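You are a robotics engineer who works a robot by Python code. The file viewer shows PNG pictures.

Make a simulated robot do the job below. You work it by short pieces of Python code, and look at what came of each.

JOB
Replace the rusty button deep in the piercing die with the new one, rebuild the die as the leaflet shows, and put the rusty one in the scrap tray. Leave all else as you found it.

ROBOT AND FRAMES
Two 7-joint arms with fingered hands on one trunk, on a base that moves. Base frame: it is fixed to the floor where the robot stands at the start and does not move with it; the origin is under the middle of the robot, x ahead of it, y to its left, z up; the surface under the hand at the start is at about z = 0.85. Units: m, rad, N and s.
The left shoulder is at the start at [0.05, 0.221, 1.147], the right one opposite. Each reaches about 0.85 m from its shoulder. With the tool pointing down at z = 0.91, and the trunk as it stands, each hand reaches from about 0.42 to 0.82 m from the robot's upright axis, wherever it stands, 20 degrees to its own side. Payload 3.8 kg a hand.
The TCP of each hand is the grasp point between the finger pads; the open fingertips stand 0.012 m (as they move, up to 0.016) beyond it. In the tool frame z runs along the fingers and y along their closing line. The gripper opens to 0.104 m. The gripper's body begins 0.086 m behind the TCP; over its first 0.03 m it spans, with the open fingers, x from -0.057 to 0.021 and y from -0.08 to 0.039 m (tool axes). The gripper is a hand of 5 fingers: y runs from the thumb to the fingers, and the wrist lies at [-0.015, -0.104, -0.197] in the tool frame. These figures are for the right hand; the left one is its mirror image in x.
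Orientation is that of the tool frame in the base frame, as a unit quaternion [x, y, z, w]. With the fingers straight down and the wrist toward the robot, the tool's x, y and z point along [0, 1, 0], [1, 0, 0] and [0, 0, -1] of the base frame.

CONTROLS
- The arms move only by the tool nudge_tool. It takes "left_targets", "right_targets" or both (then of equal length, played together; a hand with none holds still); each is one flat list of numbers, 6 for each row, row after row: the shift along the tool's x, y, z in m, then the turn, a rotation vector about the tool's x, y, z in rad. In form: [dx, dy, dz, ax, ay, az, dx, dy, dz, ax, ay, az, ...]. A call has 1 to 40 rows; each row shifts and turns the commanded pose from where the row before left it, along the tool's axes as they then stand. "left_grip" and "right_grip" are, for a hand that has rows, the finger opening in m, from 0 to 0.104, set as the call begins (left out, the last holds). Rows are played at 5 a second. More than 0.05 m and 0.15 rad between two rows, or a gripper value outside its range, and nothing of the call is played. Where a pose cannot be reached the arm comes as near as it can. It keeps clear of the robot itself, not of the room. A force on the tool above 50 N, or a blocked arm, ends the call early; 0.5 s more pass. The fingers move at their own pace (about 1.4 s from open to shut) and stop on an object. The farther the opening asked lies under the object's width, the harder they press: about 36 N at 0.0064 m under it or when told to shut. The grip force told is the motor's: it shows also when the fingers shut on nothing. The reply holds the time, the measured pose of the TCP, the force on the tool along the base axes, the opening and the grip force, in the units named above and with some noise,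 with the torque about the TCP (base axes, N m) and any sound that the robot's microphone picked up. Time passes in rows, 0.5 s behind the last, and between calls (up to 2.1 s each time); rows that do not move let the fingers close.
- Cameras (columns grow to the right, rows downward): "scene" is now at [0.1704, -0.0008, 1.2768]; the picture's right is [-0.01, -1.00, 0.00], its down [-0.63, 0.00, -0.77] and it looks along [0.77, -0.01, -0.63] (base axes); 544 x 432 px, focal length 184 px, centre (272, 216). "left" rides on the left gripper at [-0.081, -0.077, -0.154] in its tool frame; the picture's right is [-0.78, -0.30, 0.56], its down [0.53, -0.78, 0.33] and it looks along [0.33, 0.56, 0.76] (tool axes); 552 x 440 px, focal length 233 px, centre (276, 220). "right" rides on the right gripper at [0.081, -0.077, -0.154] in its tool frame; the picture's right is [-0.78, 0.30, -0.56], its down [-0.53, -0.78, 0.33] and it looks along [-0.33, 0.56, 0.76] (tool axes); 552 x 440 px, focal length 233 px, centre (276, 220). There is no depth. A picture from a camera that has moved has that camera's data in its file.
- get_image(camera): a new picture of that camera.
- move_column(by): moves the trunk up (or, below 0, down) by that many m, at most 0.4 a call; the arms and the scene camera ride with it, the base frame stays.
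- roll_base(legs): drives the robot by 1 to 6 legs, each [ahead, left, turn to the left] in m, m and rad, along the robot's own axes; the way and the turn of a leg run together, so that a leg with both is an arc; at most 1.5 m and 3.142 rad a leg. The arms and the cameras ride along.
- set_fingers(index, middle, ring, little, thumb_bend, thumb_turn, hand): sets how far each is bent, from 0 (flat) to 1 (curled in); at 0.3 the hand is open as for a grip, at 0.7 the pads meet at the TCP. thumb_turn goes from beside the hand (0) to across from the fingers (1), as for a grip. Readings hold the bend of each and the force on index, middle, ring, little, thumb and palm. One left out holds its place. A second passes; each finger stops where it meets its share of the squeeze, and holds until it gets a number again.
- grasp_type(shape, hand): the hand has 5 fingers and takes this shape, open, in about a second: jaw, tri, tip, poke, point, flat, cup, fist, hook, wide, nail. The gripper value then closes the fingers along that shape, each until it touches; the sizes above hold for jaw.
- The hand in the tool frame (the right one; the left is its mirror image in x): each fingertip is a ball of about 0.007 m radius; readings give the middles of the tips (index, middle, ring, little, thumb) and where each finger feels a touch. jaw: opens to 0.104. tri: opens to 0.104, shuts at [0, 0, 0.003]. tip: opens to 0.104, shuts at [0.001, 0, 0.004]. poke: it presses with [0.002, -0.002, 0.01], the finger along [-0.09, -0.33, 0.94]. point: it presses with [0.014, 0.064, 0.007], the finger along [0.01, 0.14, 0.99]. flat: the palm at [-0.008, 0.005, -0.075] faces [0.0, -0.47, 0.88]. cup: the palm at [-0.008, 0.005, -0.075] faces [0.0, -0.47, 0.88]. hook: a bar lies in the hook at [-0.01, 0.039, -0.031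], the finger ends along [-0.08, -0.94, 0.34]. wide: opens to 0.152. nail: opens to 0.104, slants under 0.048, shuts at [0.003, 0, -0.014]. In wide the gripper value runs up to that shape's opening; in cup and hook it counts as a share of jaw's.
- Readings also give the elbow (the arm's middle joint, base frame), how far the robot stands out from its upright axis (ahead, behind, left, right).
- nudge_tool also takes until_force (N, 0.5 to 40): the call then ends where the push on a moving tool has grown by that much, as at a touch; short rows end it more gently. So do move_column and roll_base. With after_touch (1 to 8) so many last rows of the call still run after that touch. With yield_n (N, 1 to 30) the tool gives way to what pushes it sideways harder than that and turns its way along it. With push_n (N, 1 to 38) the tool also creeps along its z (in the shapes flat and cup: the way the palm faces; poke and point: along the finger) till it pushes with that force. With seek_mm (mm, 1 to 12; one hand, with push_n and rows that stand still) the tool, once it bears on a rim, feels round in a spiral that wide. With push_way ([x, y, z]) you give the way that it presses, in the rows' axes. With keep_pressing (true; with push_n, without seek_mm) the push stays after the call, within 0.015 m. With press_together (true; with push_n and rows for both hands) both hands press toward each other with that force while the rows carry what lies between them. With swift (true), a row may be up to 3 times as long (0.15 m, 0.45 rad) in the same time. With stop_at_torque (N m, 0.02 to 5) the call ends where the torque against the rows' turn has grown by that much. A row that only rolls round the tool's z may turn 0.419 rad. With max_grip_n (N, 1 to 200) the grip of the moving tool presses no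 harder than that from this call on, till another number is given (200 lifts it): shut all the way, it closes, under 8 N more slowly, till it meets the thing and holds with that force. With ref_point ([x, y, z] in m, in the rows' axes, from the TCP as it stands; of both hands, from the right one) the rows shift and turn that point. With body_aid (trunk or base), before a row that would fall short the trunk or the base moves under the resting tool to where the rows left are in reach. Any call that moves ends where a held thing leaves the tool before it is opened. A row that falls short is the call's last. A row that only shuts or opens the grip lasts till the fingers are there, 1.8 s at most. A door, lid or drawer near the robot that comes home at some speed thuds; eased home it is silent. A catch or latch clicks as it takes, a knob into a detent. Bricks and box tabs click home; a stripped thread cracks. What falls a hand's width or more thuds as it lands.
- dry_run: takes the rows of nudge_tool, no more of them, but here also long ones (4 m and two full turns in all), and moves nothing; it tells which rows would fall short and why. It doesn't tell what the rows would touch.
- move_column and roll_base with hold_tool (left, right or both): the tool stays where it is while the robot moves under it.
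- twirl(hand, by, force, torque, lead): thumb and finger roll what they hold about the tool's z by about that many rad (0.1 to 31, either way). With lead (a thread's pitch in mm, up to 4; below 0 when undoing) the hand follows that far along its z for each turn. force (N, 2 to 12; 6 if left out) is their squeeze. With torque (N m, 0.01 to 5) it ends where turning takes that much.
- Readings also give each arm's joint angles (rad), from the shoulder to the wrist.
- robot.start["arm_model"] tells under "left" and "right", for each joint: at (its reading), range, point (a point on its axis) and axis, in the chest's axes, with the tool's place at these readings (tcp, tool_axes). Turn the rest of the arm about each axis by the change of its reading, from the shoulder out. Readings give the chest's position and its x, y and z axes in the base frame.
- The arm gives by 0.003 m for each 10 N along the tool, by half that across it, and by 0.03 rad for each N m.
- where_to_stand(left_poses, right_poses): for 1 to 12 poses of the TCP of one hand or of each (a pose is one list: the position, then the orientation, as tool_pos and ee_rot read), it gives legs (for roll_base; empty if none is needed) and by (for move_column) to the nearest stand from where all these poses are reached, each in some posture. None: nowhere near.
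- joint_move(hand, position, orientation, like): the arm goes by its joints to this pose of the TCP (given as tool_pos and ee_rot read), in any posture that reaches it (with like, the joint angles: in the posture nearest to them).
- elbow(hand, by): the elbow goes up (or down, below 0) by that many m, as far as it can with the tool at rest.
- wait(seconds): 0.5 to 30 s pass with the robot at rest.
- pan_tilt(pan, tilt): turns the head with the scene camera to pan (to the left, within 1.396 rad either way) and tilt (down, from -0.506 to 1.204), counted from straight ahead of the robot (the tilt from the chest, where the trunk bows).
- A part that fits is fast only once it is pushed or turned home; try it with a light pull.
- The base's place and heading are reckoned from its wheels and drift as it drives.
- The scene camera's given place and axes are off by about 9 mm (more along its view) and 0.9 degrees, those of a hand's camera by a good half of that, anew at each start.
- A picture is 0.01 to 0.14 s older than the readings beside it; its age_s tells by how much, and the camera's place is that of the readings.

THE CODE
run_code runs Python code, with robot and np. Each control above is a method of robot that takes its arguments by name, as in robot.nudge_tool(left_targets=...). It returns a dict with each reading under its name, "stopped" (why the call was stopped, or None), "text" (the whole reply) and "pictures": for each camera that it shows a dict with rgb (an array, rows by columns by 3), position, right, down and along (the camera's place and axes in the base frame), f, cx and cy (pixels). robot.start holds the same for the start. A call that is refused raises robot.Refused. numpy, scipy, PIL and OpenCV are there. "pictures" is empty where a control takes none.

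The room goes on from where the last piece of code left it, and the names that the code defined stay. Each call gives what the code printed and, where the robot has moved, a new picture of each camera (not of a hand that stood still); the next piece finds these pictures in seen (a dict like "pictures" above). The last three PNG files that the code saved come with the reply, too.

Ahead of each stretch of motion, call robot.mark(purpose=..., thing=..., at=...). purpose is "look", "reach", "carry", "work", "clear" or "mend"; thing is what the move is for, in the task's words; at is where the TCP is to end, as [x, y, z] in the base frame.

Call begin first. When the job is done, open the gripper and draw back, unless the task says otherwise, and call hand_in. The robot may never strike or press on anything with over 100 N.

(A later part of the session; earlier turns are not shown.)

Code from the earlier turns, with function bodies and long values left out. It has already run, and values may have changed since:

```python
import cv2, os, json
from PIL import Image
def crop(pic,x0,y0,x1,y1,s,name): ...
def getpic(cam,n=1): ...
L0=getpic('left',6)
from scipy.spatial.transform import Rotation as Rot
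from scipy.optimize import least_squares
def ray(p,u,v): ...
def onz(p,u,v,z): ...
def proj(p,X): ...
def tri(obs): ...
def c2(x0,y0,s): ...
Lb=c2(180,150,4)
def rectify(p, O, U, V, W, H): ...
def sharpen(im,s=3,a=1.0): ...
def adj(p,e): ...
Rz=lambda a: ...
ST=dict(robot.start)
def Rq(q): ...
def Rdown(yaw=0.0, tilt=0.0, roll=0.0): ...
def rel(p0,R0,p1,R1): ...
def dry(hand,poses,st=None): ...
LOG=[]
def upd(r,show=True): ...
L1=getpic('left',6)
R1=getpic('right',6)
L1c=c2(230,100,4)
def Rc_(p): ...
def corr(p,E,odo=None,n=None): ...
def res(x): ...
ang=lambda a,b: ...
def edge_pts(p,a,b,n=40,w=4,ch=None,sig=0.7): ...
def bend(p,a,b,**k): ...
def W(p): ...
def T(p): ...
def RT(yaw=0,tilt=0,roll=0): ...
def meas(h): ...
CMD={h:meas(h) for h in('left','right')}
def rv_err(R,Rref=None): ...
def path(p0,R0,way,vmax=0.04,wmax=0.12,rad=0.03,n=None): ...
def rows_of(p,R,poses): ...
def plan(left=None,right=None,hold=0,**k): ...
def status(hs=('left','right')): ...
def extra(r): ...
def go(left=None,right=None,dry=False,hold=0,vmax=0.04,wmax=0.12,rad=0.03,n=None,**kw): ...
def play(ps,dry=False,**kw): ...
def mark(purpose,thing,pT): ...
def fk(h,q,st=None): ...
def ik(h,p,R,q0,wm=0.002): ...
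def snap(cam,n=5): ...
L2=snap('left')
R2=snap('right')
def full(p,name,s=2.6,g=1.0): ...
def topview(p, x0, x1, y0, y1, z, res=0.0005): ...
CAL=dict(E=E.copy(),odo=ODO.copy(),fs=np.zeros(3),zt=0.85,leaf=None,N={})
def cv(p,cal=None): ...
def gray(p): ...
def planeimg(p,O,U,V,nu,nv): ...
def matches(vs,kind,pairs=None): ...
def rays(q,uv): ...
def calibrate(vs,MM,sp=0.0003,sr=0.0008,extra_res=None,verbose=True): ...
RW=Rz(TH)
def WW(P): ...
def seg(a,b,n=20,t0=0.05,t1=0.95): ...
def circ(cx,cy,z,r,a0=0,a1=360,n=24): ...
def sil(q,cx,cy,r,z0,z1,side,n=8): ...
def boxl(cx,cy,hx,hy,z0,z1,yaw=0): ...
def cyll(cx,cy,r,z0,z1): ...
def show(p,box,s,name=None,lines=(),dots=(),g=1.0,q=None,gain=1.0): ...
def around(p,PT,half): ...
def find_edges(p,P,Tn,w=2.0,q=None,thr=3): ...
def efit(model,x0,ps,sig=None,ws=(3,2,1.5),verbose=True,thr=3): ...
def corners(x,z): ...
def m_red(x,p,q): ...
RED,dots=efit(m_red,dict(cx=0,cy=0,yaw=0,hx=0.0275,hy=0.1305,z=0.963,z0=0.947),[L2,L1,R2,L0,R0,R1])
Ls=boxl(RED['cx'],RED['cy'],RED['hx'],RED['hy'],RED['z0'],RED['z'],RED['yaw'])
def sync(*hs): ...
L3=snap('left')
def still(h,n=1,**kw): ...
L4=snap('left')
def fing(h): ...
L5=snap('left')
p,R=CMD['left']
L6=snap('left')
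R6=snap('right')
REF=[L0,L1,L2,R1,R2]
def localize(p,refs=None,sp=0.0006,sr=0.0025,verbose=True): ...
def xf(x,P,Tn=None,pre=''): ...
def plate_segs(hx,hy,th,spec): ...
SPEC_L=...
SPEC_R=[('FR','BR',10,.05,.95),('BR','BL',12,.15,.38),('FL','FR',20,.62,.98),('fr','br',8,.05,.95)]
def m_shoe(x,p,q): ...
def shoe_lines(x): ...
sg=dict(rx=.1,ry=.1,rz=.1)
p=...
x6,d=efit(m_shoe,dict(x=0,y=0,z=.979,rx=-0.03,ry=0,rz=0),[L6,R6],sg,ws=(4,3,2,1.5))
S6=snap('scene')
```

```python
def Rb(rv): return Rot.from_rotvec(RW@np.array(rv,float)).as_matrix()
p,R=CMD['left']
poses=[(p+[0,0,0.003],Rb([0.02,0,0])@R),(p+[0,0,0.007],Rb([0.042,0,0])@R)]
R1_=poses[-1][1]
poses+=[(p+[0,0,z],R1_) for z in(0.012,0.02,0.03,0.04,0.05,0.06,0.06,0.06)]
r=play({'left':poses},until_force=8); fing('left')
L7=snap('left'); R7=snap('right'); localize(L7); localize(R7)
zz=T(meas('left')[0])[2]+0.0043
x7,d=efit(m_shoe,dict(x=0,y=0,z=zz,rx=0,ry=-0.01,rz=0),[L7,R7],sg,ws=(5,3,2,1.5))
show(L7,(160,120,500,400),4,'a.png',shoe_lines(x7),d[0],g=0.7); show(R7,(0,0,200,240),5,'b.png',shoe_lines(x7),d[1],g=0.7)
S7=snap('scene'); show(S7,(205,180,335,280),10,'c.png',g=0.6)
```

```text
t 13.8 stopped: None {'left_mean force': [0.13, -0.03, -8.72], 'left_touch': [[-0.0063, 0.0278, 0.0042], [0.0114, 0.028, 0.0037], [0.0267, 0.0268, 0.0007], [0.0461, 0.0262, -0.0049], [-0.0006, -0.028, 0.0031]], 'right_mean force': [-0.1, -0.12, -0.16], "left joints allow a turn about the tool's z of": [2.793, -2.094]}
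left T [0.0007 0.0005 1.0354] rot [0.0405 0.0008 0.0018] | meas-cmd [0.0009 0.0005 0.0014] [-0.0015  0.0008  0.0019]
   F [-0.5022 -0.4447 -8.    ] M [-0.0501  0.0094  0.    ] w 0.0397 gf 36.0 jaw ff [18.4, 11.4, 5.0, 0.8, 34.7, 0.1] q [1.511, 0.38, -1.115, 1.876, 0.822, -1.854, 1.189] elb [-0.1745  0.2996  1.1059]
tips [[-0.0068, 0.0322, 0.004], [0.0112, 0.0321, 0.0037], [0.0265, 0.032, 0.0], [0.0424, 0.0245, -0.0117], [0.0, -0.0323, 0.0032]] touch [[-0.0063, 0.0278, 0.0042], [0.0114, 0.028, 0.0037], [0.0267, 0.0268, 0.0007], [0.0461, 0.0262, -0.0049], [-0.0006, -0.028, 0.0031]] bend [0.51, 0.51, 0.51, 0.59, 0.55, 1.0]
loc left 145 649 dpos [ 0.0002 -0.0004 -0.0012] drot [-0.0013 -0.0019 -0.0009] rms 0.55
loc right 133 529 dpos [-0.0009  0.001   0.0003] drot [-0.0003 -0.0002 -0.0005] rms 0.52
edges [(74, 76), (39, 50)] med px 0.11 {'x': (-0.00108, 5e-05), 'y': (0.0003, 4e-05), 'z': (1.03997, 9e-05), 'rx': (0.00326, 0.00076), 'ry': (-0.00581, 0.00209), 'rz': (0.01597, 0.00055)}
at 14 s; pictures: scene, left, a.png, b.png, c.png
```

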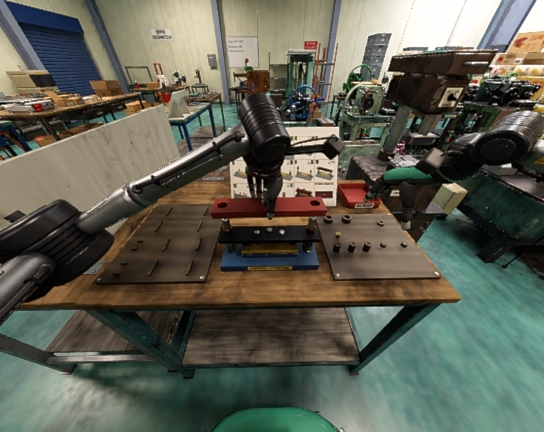

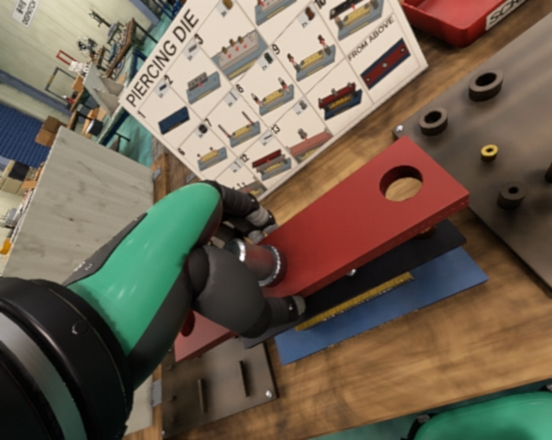

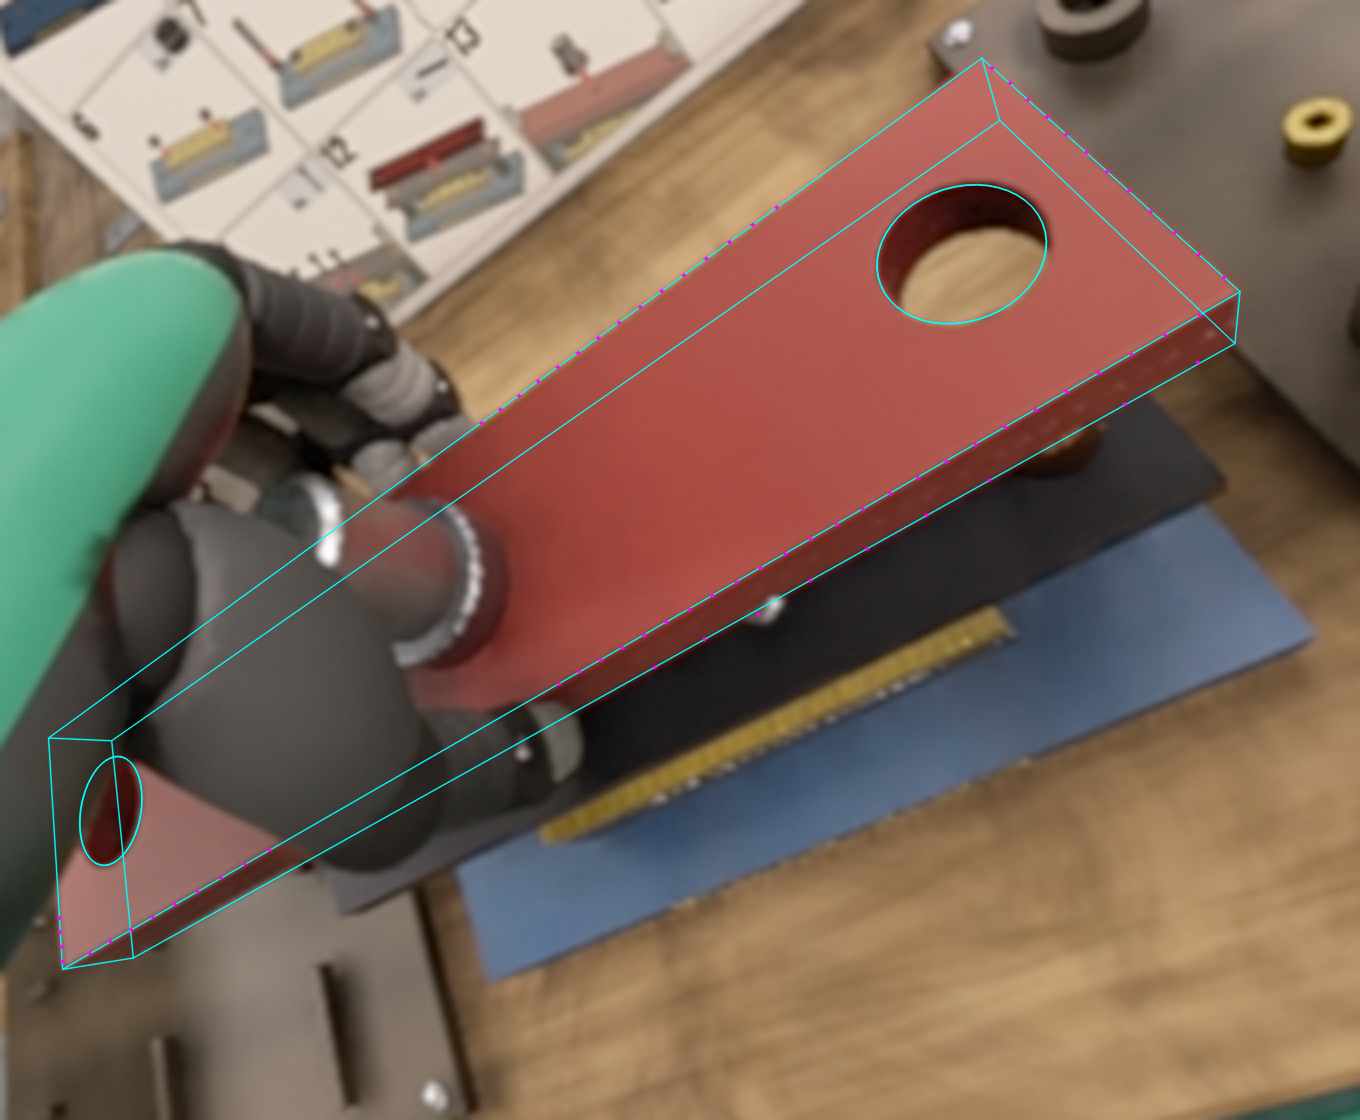

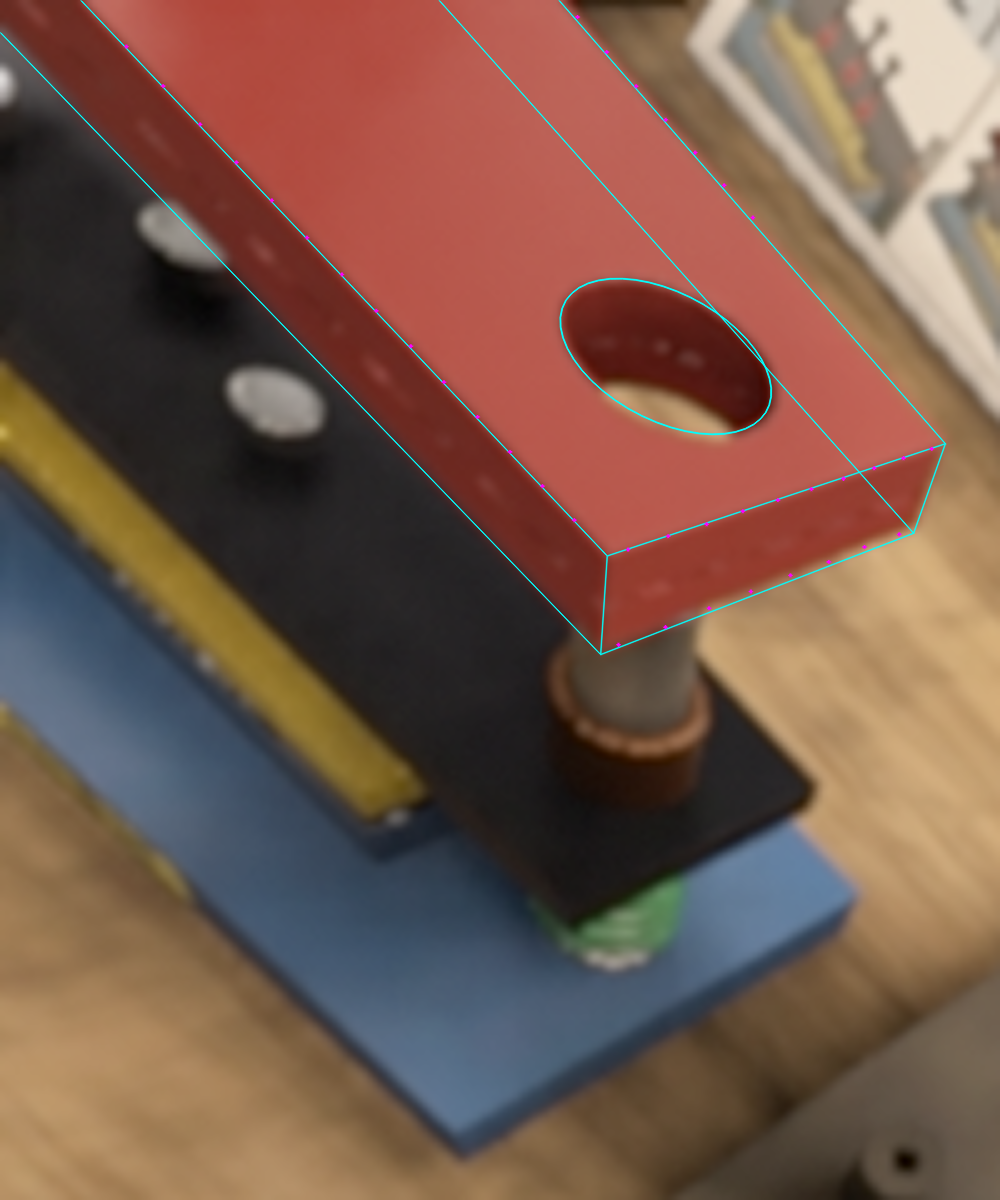

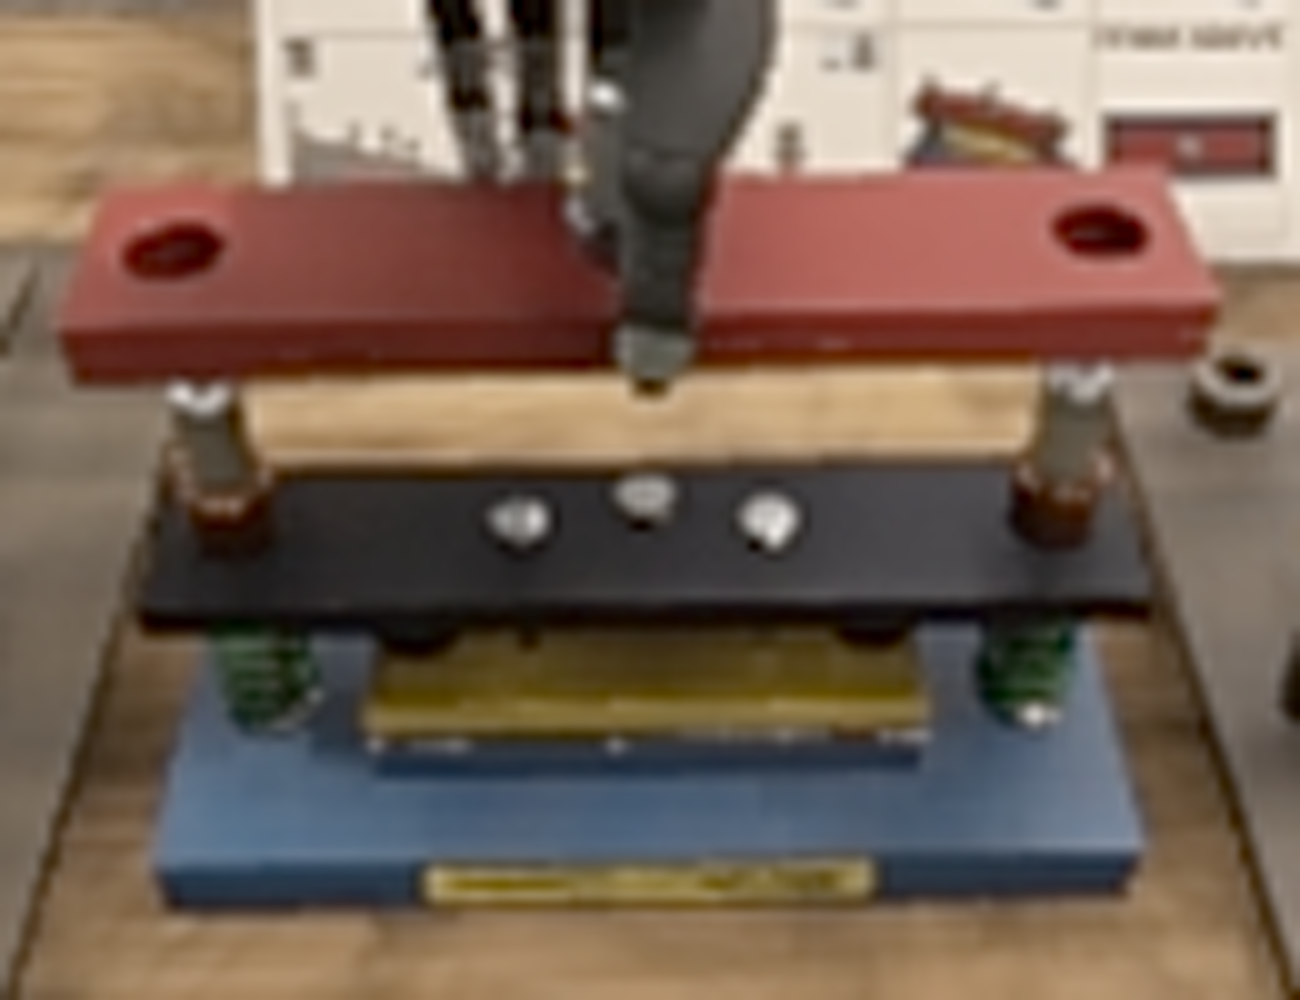

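```python
ims=[topview(cv(v),-0.11,0.28,0.16,0.48,0.868,0.0005) for v in (L0,L1)]
def grid(im,x1,y1,res,step=0.05):
    im=im.copy()
    for x in np.arange(np.ceil((x1-im.shape[0]*res)/step)*step,x1,step):
        r=int((x1-x)/res); cv2.line(im,(0,r),(12,r),(0,255,255),1); cv2.putText(im,'%.3f'%x,(14,r+4),0,0.45,(0,255,255))
    for y in np.arange(np.ceil((y1-im.shape[1]*res)/step)*step,y1,step):
        c=int((y1-y)/res); cv2.line(im,(c,0),(c,12),(0,255,255),1); cv2.putText(im,'%.3f'%y,(c-22,26),0,0.45,(0,255,255))
    return im
Image.fromarray(np.hstack([grid(np.clip(i*1.6,0,255).astype(np.uint8),0.28,0.48,0.0005) for i in ims])).save('a.png')
for nm,o in dict(A1n=[(L0,*Lb(1013,742)),(L1,*L1c(780,943))],A1f=[(L0,*Lb(848,601)),(L1,*L1c(670,768))],B1n=[(L0,*Lb(738,509)),(L1,*L1c(598,648))],C1n=[(L0,*Lb(513,396)),(L1,*L1c(414,470))],A2n=[(L0,*Lb(750,1029)),(L1,*L1c(437,1073))]).items():
    X,e=tri([(cv(p),u,v) for p,u,v in o]); print(nm,T(X),e)
```

```text
A1n [-0.073   0.2201  0.8641] [array([0., 0.]), array([-0., -0.])]
A1f [-0.0282  0.2191  0.879 ] [array([-0.1, -0. ]), array([0.1, 0. ])]
B1n [0.0153 0.2207 0.8545] [array([0.2, 0. ]), array([-0.2, -0.1])]
C1n [0.1104 0.2451 0.8436] [array([0.2, 0. ]), array([-0.2, -0.1])]
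A2n [-0.0738  0.3374  0.8247] [array([0., 0.]), array([-0., -0.])]
at 14 s; pictures: a.png
```

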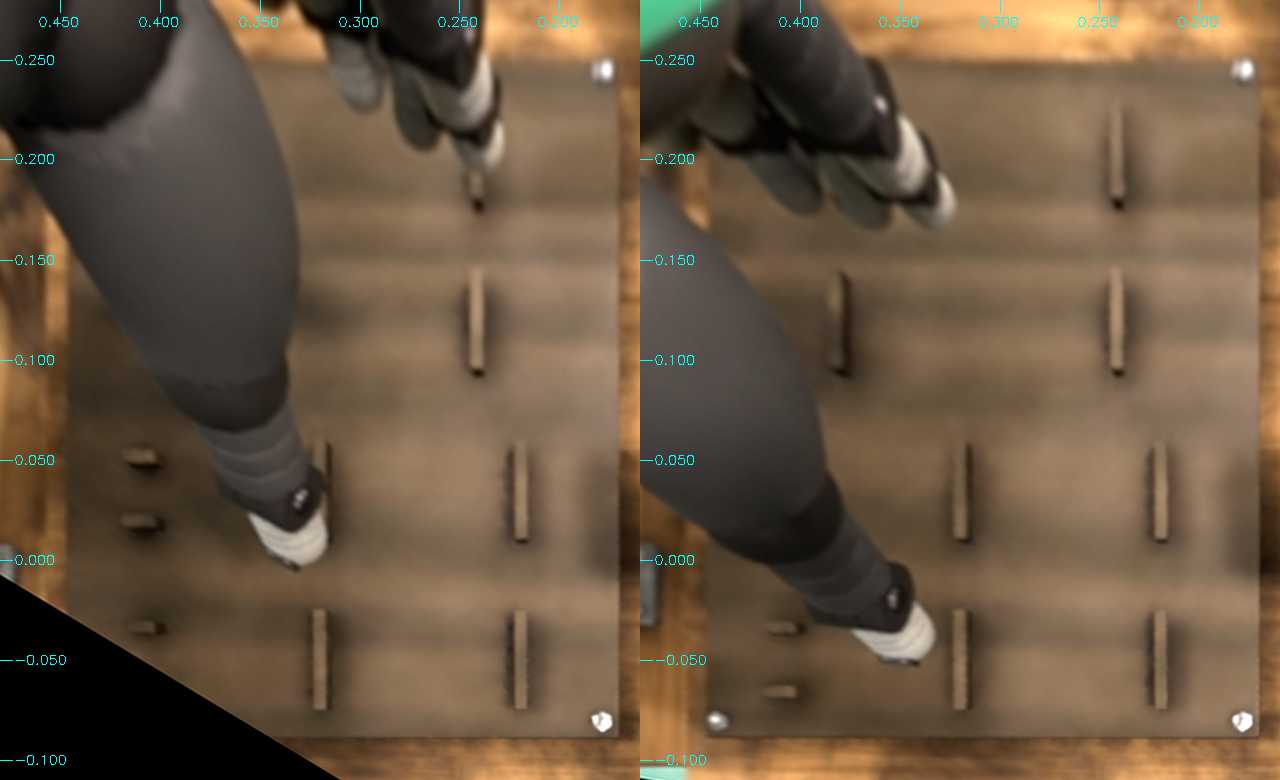

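```python
Rs=Rb([0,0,-0.015])@Rb([-0.002,0.004,0])@CMD['left'][1]
way=[(W([0.10,0.16,1.04]),Rs),(W([0.204,0.3105,0.96]),Rs),(W([0.204,0.3105,0.897]),Rs)]
r=go(left=way,dry=True,vmax=0.035)
if 'every row' in r['text']:
    r=go(left=way,vmax=0.035,rad=0.05); fing('left')
    L8=snap('left'); full(L8,'a.png')
```

```text
15 rows: every row is in reach
left fingertips at the last pose, as now bent (base frame): [[0.68, 0.412, 0.893], [0.674, 0.428, 0.894], [0.669, 0.442, 0.899], [0.657, 0.453, 0.911], [0.618, 0.394, 0.895]]
t 17.3 stopped: None {'left_touch': [[-0.0054, 0.0281, 0.0039], [0.0111, 0.0278, 0.0041], [0.028, 0.0269, 0.0009], None, [-0.0003, -0.0279, 0.0025]], "left joints allow a turn about the tool's z of": [0.698, -1.396]}
left T [0.2043 0.3109 0.8963] rot [ 0.0377  0.0013 -0.0098] | meas-cmd [ 0.0003  0.0004 -0.0007] [-0.0023 -0.0024  0.0052]
   F [ 0.3146 -0.5577 -8.4   ] M [-0.0093  0.0037  0.01  ] w 0.0395 gf 35.9 jaw ff [18.5, 11.3, 4.9, 0.1, 34.7, 0.0] q [1.321, 0.696, -1.016, 1.087, 0.948, -1.073, 0.309] elb [-0.2239  0.383   1.0692]
tips [[-0.0068, 0.0322, 0.004], [0.0112, 0.0321, 0.0037], [0.0265, 0.032, 0.0], [0.0424, 0.0245, -0.0117], [0.0, -0.0323, 0.0032]] touch [[-0.0054, 0.0281, 0.0039], [0.0111, 0.0278, 0.0041], [0.028, 0.0269, 0.0009], None, [-0.0003, -0.0279, 0.0025]] bend [0.51, 0.51, 0.51, 0.58, 0.55, 1.0]
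at 17 s; pictures: scene, left, a.png
```

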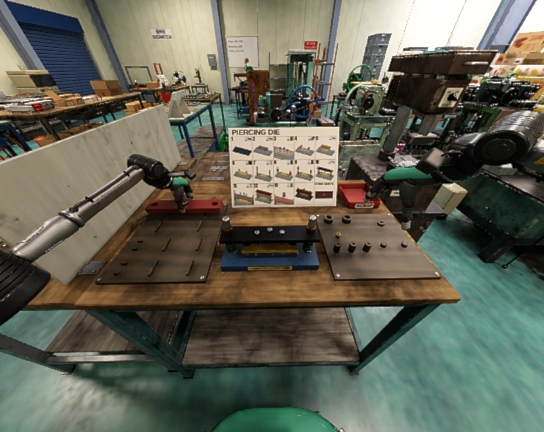

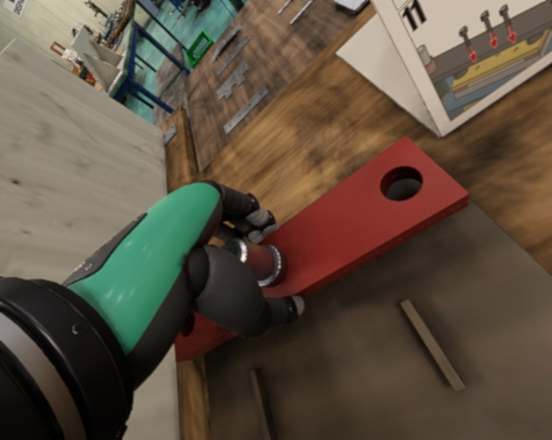

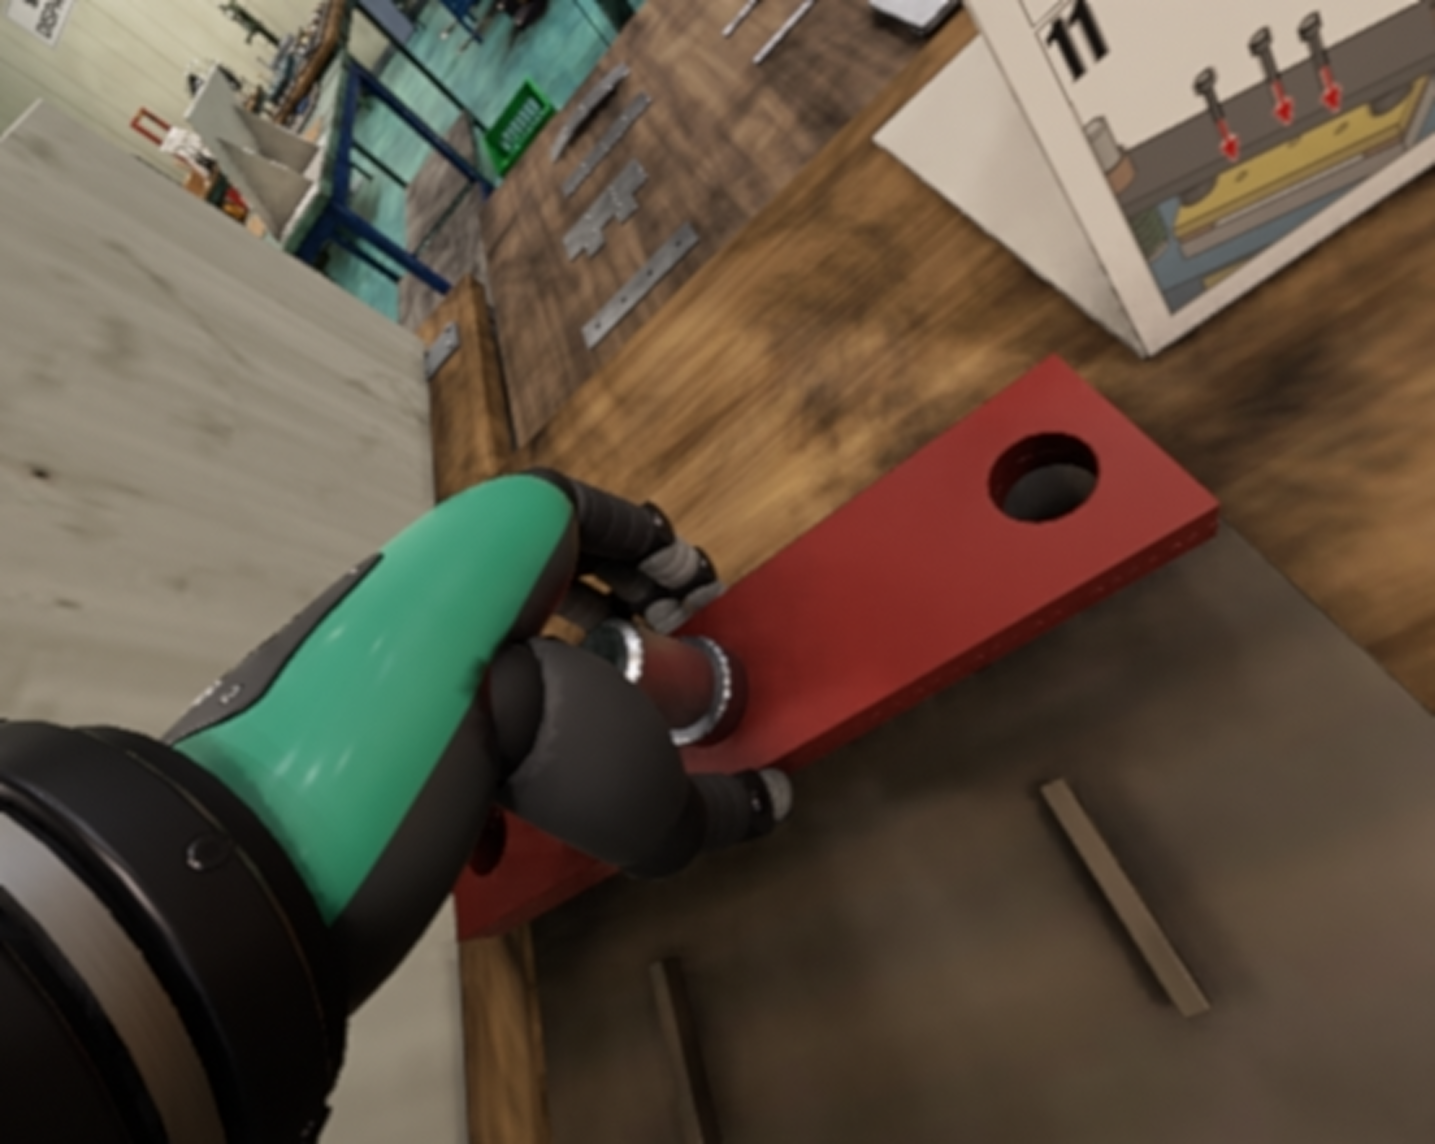

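```python
def down(h,dist,step=0.003,until=5,hold=0,**kw):
    p,R=CMD[h]; n=int(np.ceil(abs(dist)/step))
    return play({h:[(p-[0,0,dist*i/n],R) for i in range(1,n+1)]+[(p-[0,0,dist],R)]*hold},until_force=until,**kw)
r=down('left',0.021,0.003,7); fing('left'); print(r['text'][:600])
```

```text
t 19.2 stopped: stopped in row 7 (left hand): the force on the tool changed by as much as was asked; the commanded pose now lies on the row's line, as far along as the tool got {'left_touch': [[-0.0059, 0.0281, 0.0043], [0.0102, 0.0277, 0.0034], [0.027, 0.0285, 0.0002], None, [0.0008, -0.028, 0.0027]], "left joints allow a turn about the tool's z of": [0.698, -1.222], 'stopped in row 7 (left hand)': "the force on the tool changed by as much as was asked; the commanded pose now lies on the row's line, as far along as the tool got"}
left T [0.2036 0.3111 0.8842] rot [ 0.0366  0.003  -0.0098] | meas-cmd [0. 0. 0.] [0. 0. 0.]
   F [ 0.4084 -0.0565 -5.8   ] M [-0.0705  0.0391 -0.03  ] w 0.0395 gf 35.9 jaw ff [19.1, 11.5, 5.2, 0.0, 35.2, 0.0] q [1.304, 0.688, -1.014, 1.072, 0.941, -1.052, 0.307] elb [-0.2216  0.3835  1.0671]
tips [[-0.0068, 0.0322, 0.004], [0.0112, 0.0321, 0.0037], [0.0265, 0.032, 0.0], [0.0424, 0.0245, -0.0117], [0.0014, -0.0323, 0.0032]] touch [[-0.0059, 0.0281, 0.0043], [0.0102, 0.0277, 0.0034], [0.027, 0.0285, 0.0002], None, [0.0008, -0.028, 0.0027]] bend [0.51, 0.51, 0.51, 0.58, 0.55, 1.0]
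time_s: 19.2
left_tool_pos: [0.6482, 0.406, 0.8842]
left_ee_rot: [0.564, 0.826, 0.009, -0.016]
left_force: [0.4, 0.1, -5.8]
left_wrist_torque: [-0.08, 0.01, -0.03]
left_width: 0.0395
left_gripper_force: 35.9
left_shape: jaw
left_bend: [0.51, 0.51, 0.51, 0.58, 0.55, 1.0]
left_finger forces: [19.1, 11.5, 5.2, 0.0, 35.2, 0.0]
left_fingertips: [[-0.0068, 0.0322, 0.004], [0.0112, 0.0321, 0.0037], [0.0265, 0.032, 0.0], [0.0424, 0.0245, -0.0117], [0.0014, -0.0323, 0.0032]]
left_touch: [[-0.0059, 0.0281, 0.0043], [0.0102, 0.0277, 0.0034], [0.027, 0.0285, 0.0002], -, [0.0008, -0.028, 0.0027]]
left_join
at 19 s; pictures: scene, left
```

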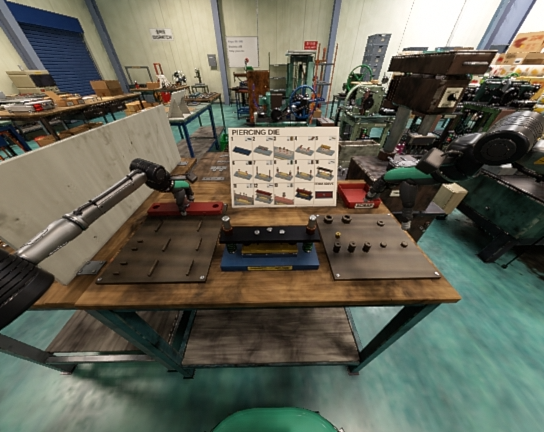

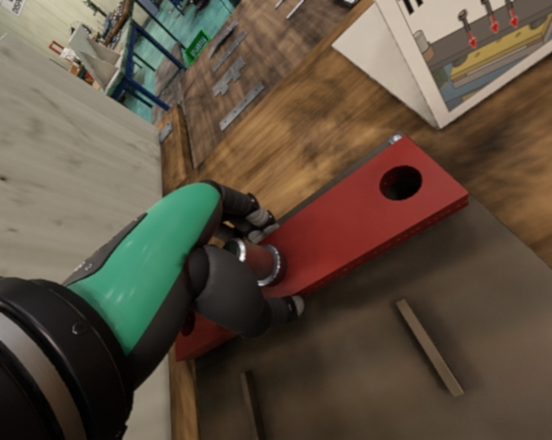

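```python
p,R=CMD['left']
mark('clear','top shoe',[0.204,0.3105,0.883])
r=play({'left':[(p-[0,0,0.0012],R)]*3},left_grip=0.074); fing('left')
L9=snap('left'); R9=snap('right'); S9=snap('scene'); localize(R9)
show(R9,(0,0,200,240),6,'b.png',g=0.55); show(S9,(205,195,335,280),10,'c.png',g=0.6); show(L9,(160,100,500,400),4,'a.png',g=0.6)
```

```text
t 20.3 stopped: None {'left_mean force': [0.58, 0.68, 0.23], 'right_mean force': [-0.1, -0.47, 0.01], "left joints allow a turn about the tool's z of": [0.698, -1.222]}
left T [0.2035 0.31   0.8823] rot [ 0.036   0.0002 -0.0098] | meas-cmd [-0.0001 -0.001  -0.0007] [-0.0006 -0.0028 -0.    ]
   F [-0.6121  0.354   0.    ] M [-0.013  -0.0055 -0.02  ] w 0.0731 gf 0.1 jaw ff [0.0, 0.0, 0.1, 0.0, 0.0, 0.0] q [1.299, 0.688, -1.014, 1.075, 0.937, -1.047, 0.309] elb [-0.2202  0.3832  1.0613]
tips [[-0.0063, 0.0452, 0.0042], [0.0104, 0.0439, 0.0053], [0.0283, 0.0454, 0.0005], [0.0427, 0.0417, -0.0118], [0.0013, -0.0436, 0.0033]] touch None bend [0.41, 0.42, 0.42, 0.45, 0.44, 1.0]
loc right 410 529 dpos [0.0001 0.0001 0.0011] drot [ 0.0001 -0.0009 -0.0003] rms 0.46
at 20 s; pictures: scene, left, b.png, c.png, a.png
```

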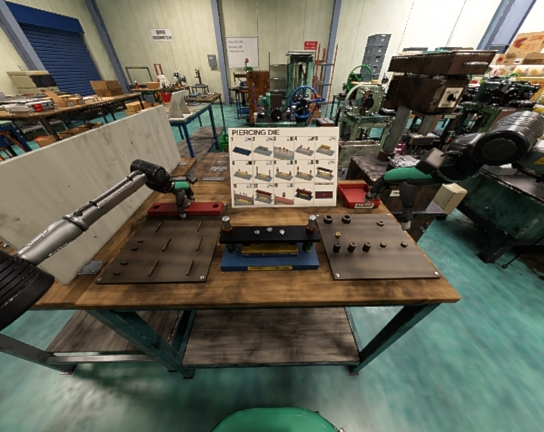

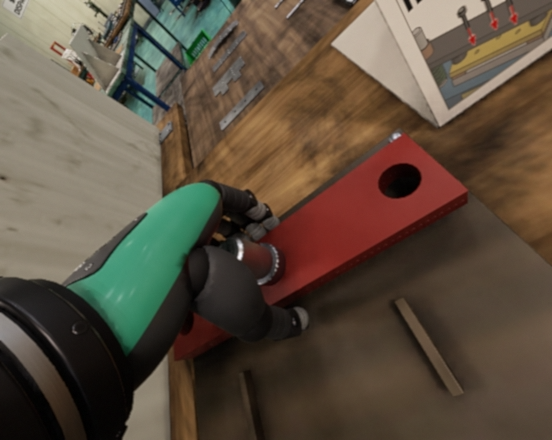

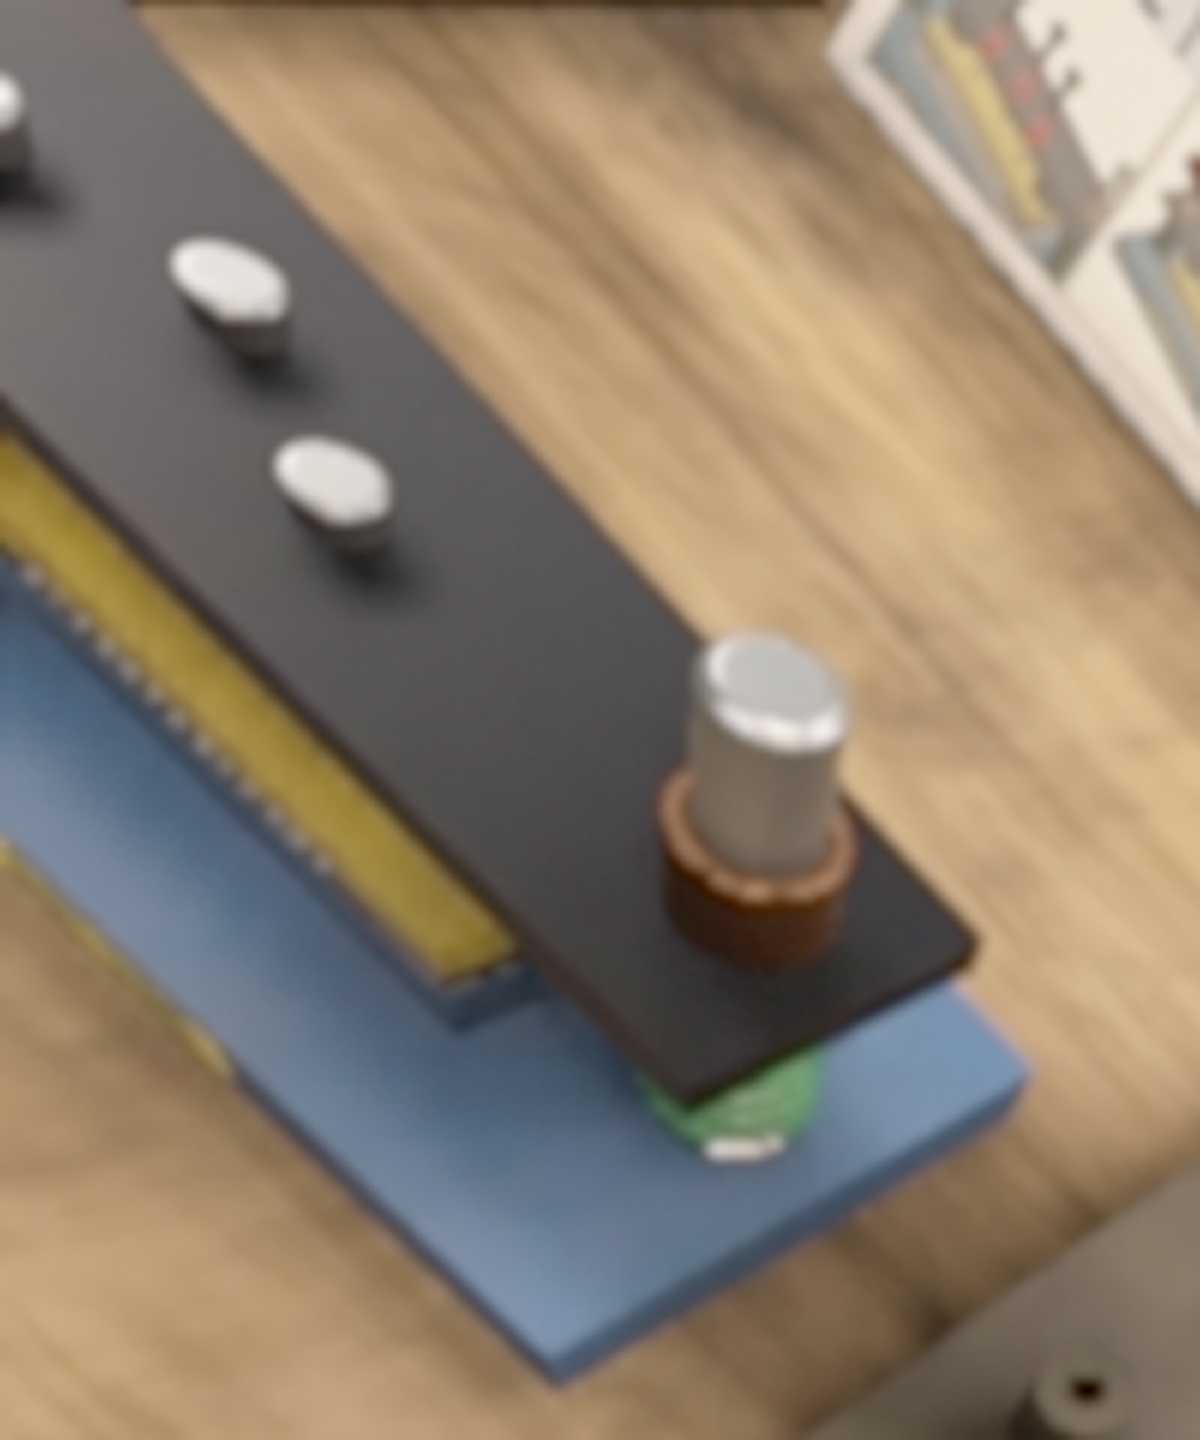

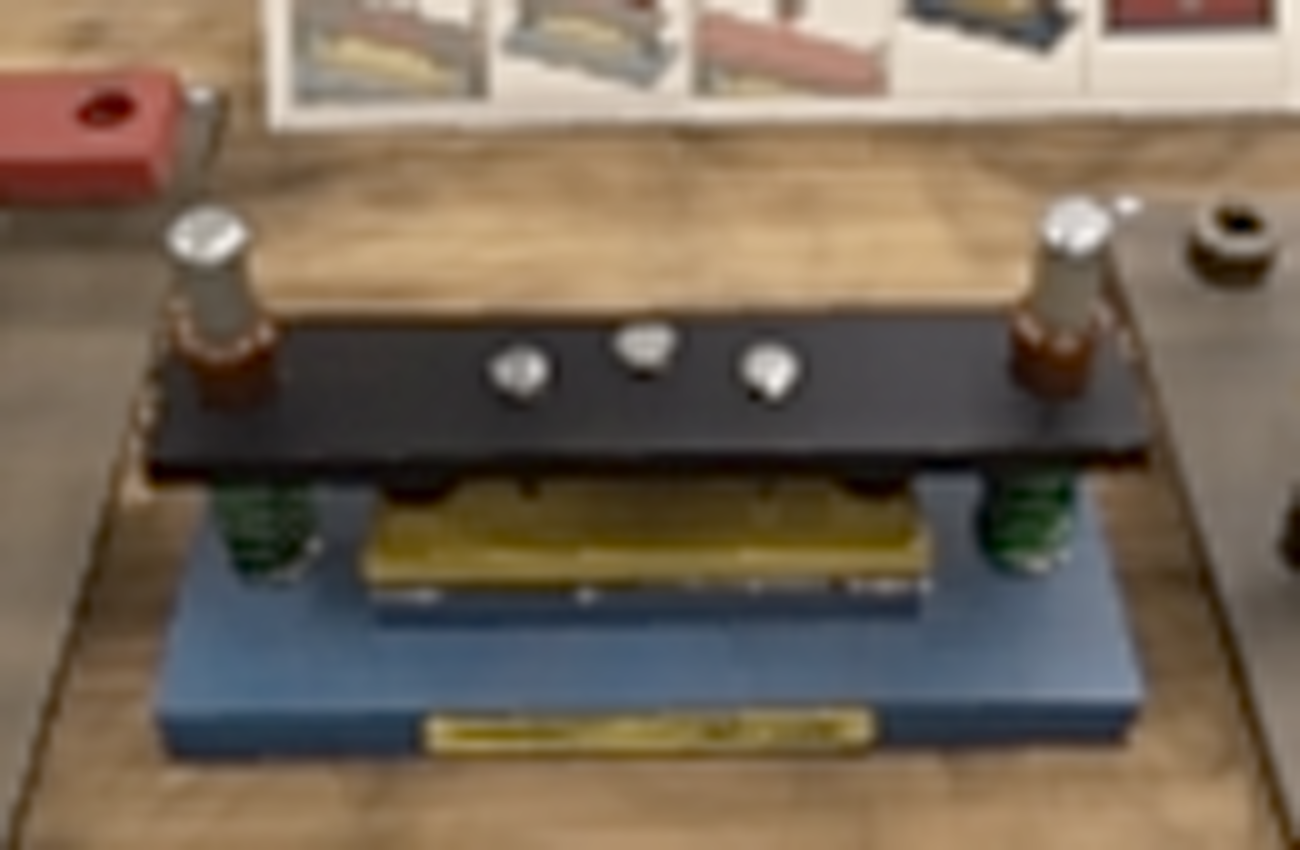

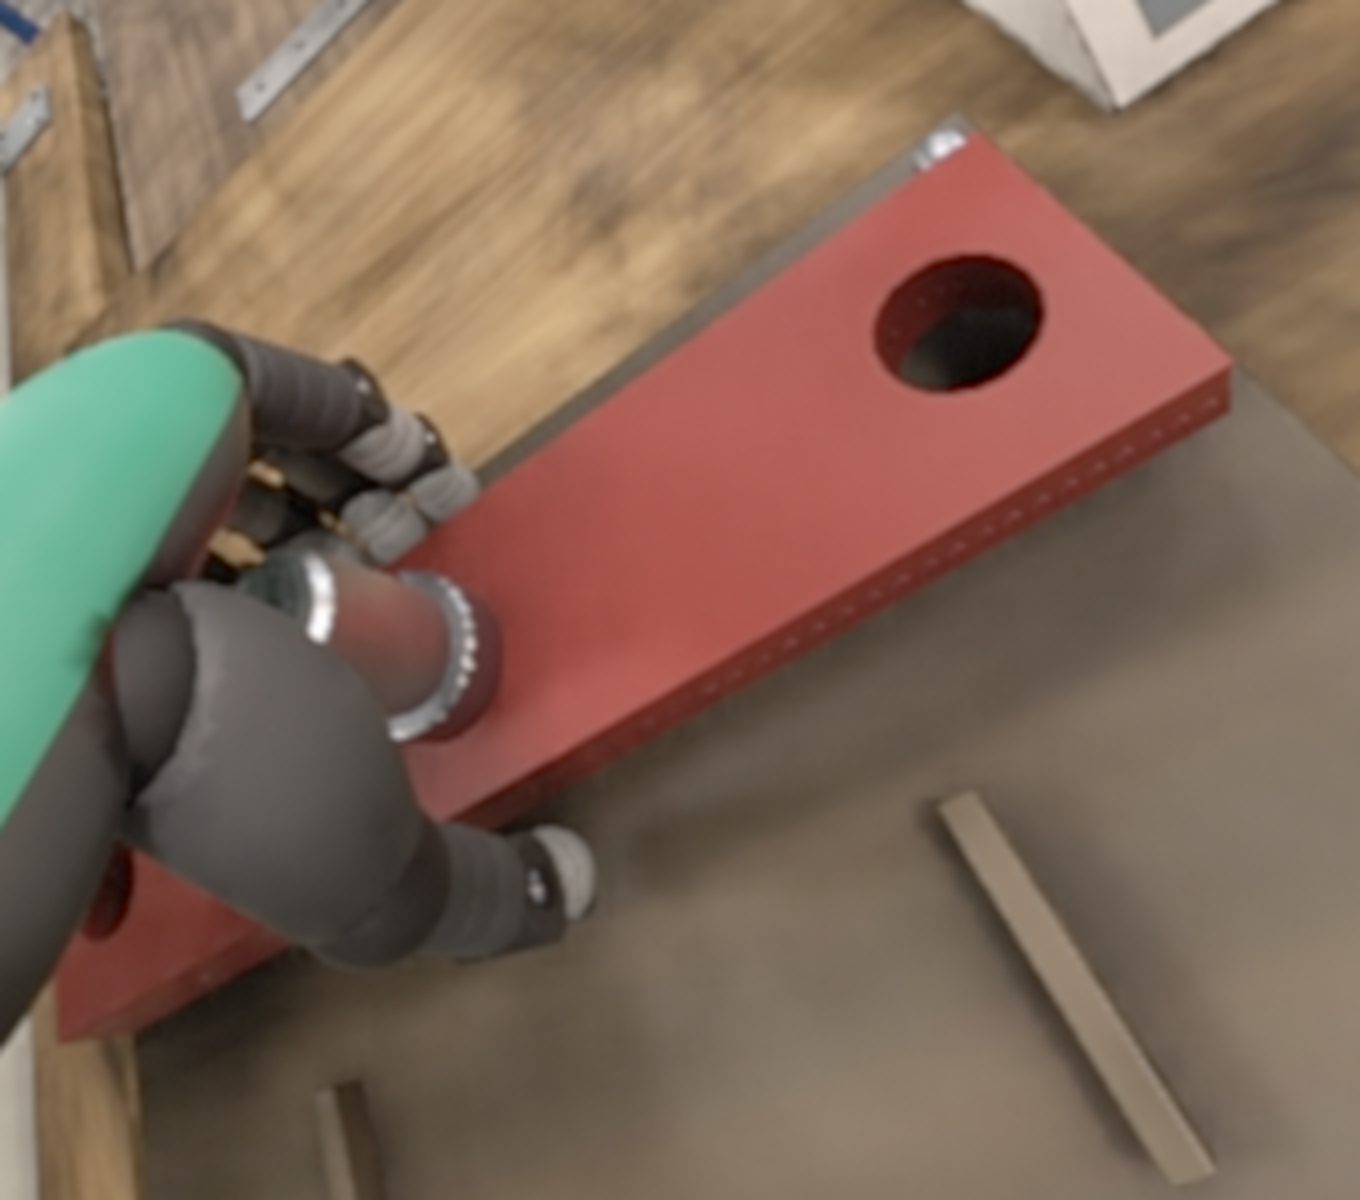

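```python
def m_pp(x,p,q):
    FL,FR,BR,BL=corners(x,x['z']); fl,fr,br,bl=corners(x,x['z0'])
    if p is R9: return [seg(BR,BL,25,.2,.6),seg(fl,fr,12,.58,.75),seg(fr,br,5,.6,.95),seg(BR,BL,3,.01,.05),seg(FR,BR,8),seg(BR,br,3,.2,.8)]
    if p is L7: return [seg(fl,fr,30,.3,.98),seg(FR,BR,6,.05,.5)]
PP,d=efit(m_pp,dict(cx=0,cy=0,yaw=0,hx=0.0277,hy=0.1313,z=0.9452,z0=0.936),[R9,L7],dict(hx=0.0001,hy=0.0001,cx=0.0005,cy=0.0005,yaw=0.002),thr=1)
Ls=boxl(PP['cx'],PP['cy'],PP['hx'],PP['hy'],PP['z0'],PP['z'],PP['yaw'])
Rn=c2(0,0,6); Sn=c2(205,195,10); S9['cam']='scene'; localize(S9,refs=[L2,R1,R2])
for nm,o in dict(pr=[(R9,*Rn(333,477)),(S9,*Sn(769,368))],pm=[(R9,*Rn(230,277)),(S9,*Sn(645,341))]).items():
    X,e=tri([(cv(p),u,v) for p,u,v in o]); print(nm,T(X),e)
print(T(onz(cv(S9),*Sn(520,368),X[2])))
show(R9,(0,0,200,240),6,'b.png',Ls,d[0],g=0.55); show(L7,(230,190,500,400),5,'a.png',Ls,d[1],g=0.55)
```

```text
edges [(50, 56), (35, 36)] med px 0.06 {'cx': (-0.00054, 0.00011), 'cy': (0.00047, 0.00013), 'yaw': (-0.00073, 0.00078), 'hx': (0.0277, 8e-05), 'hy': (0.13128, 0.0001), 'z': (0.94587, 0.00028), 'z0': (0.93495, 0.00037)}
loc scene 171 639 dpos [ 0.0005 -0.0002 -0.    ] drot [-0.0001  0.0003  0.    ] rms 0.63
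pr [-0.0054 -0.0325  0.9532] [array([-0.1,  0.5]), array([-0.1, -0.2])]
pm [0.0045 0.0001 0.954 ] [array([-0.1,  0.2]), array([-0. , -0.1])]
[-0.0055  0.0331  0.954 ]
at 20 s; pictures: b.png, a.png
```

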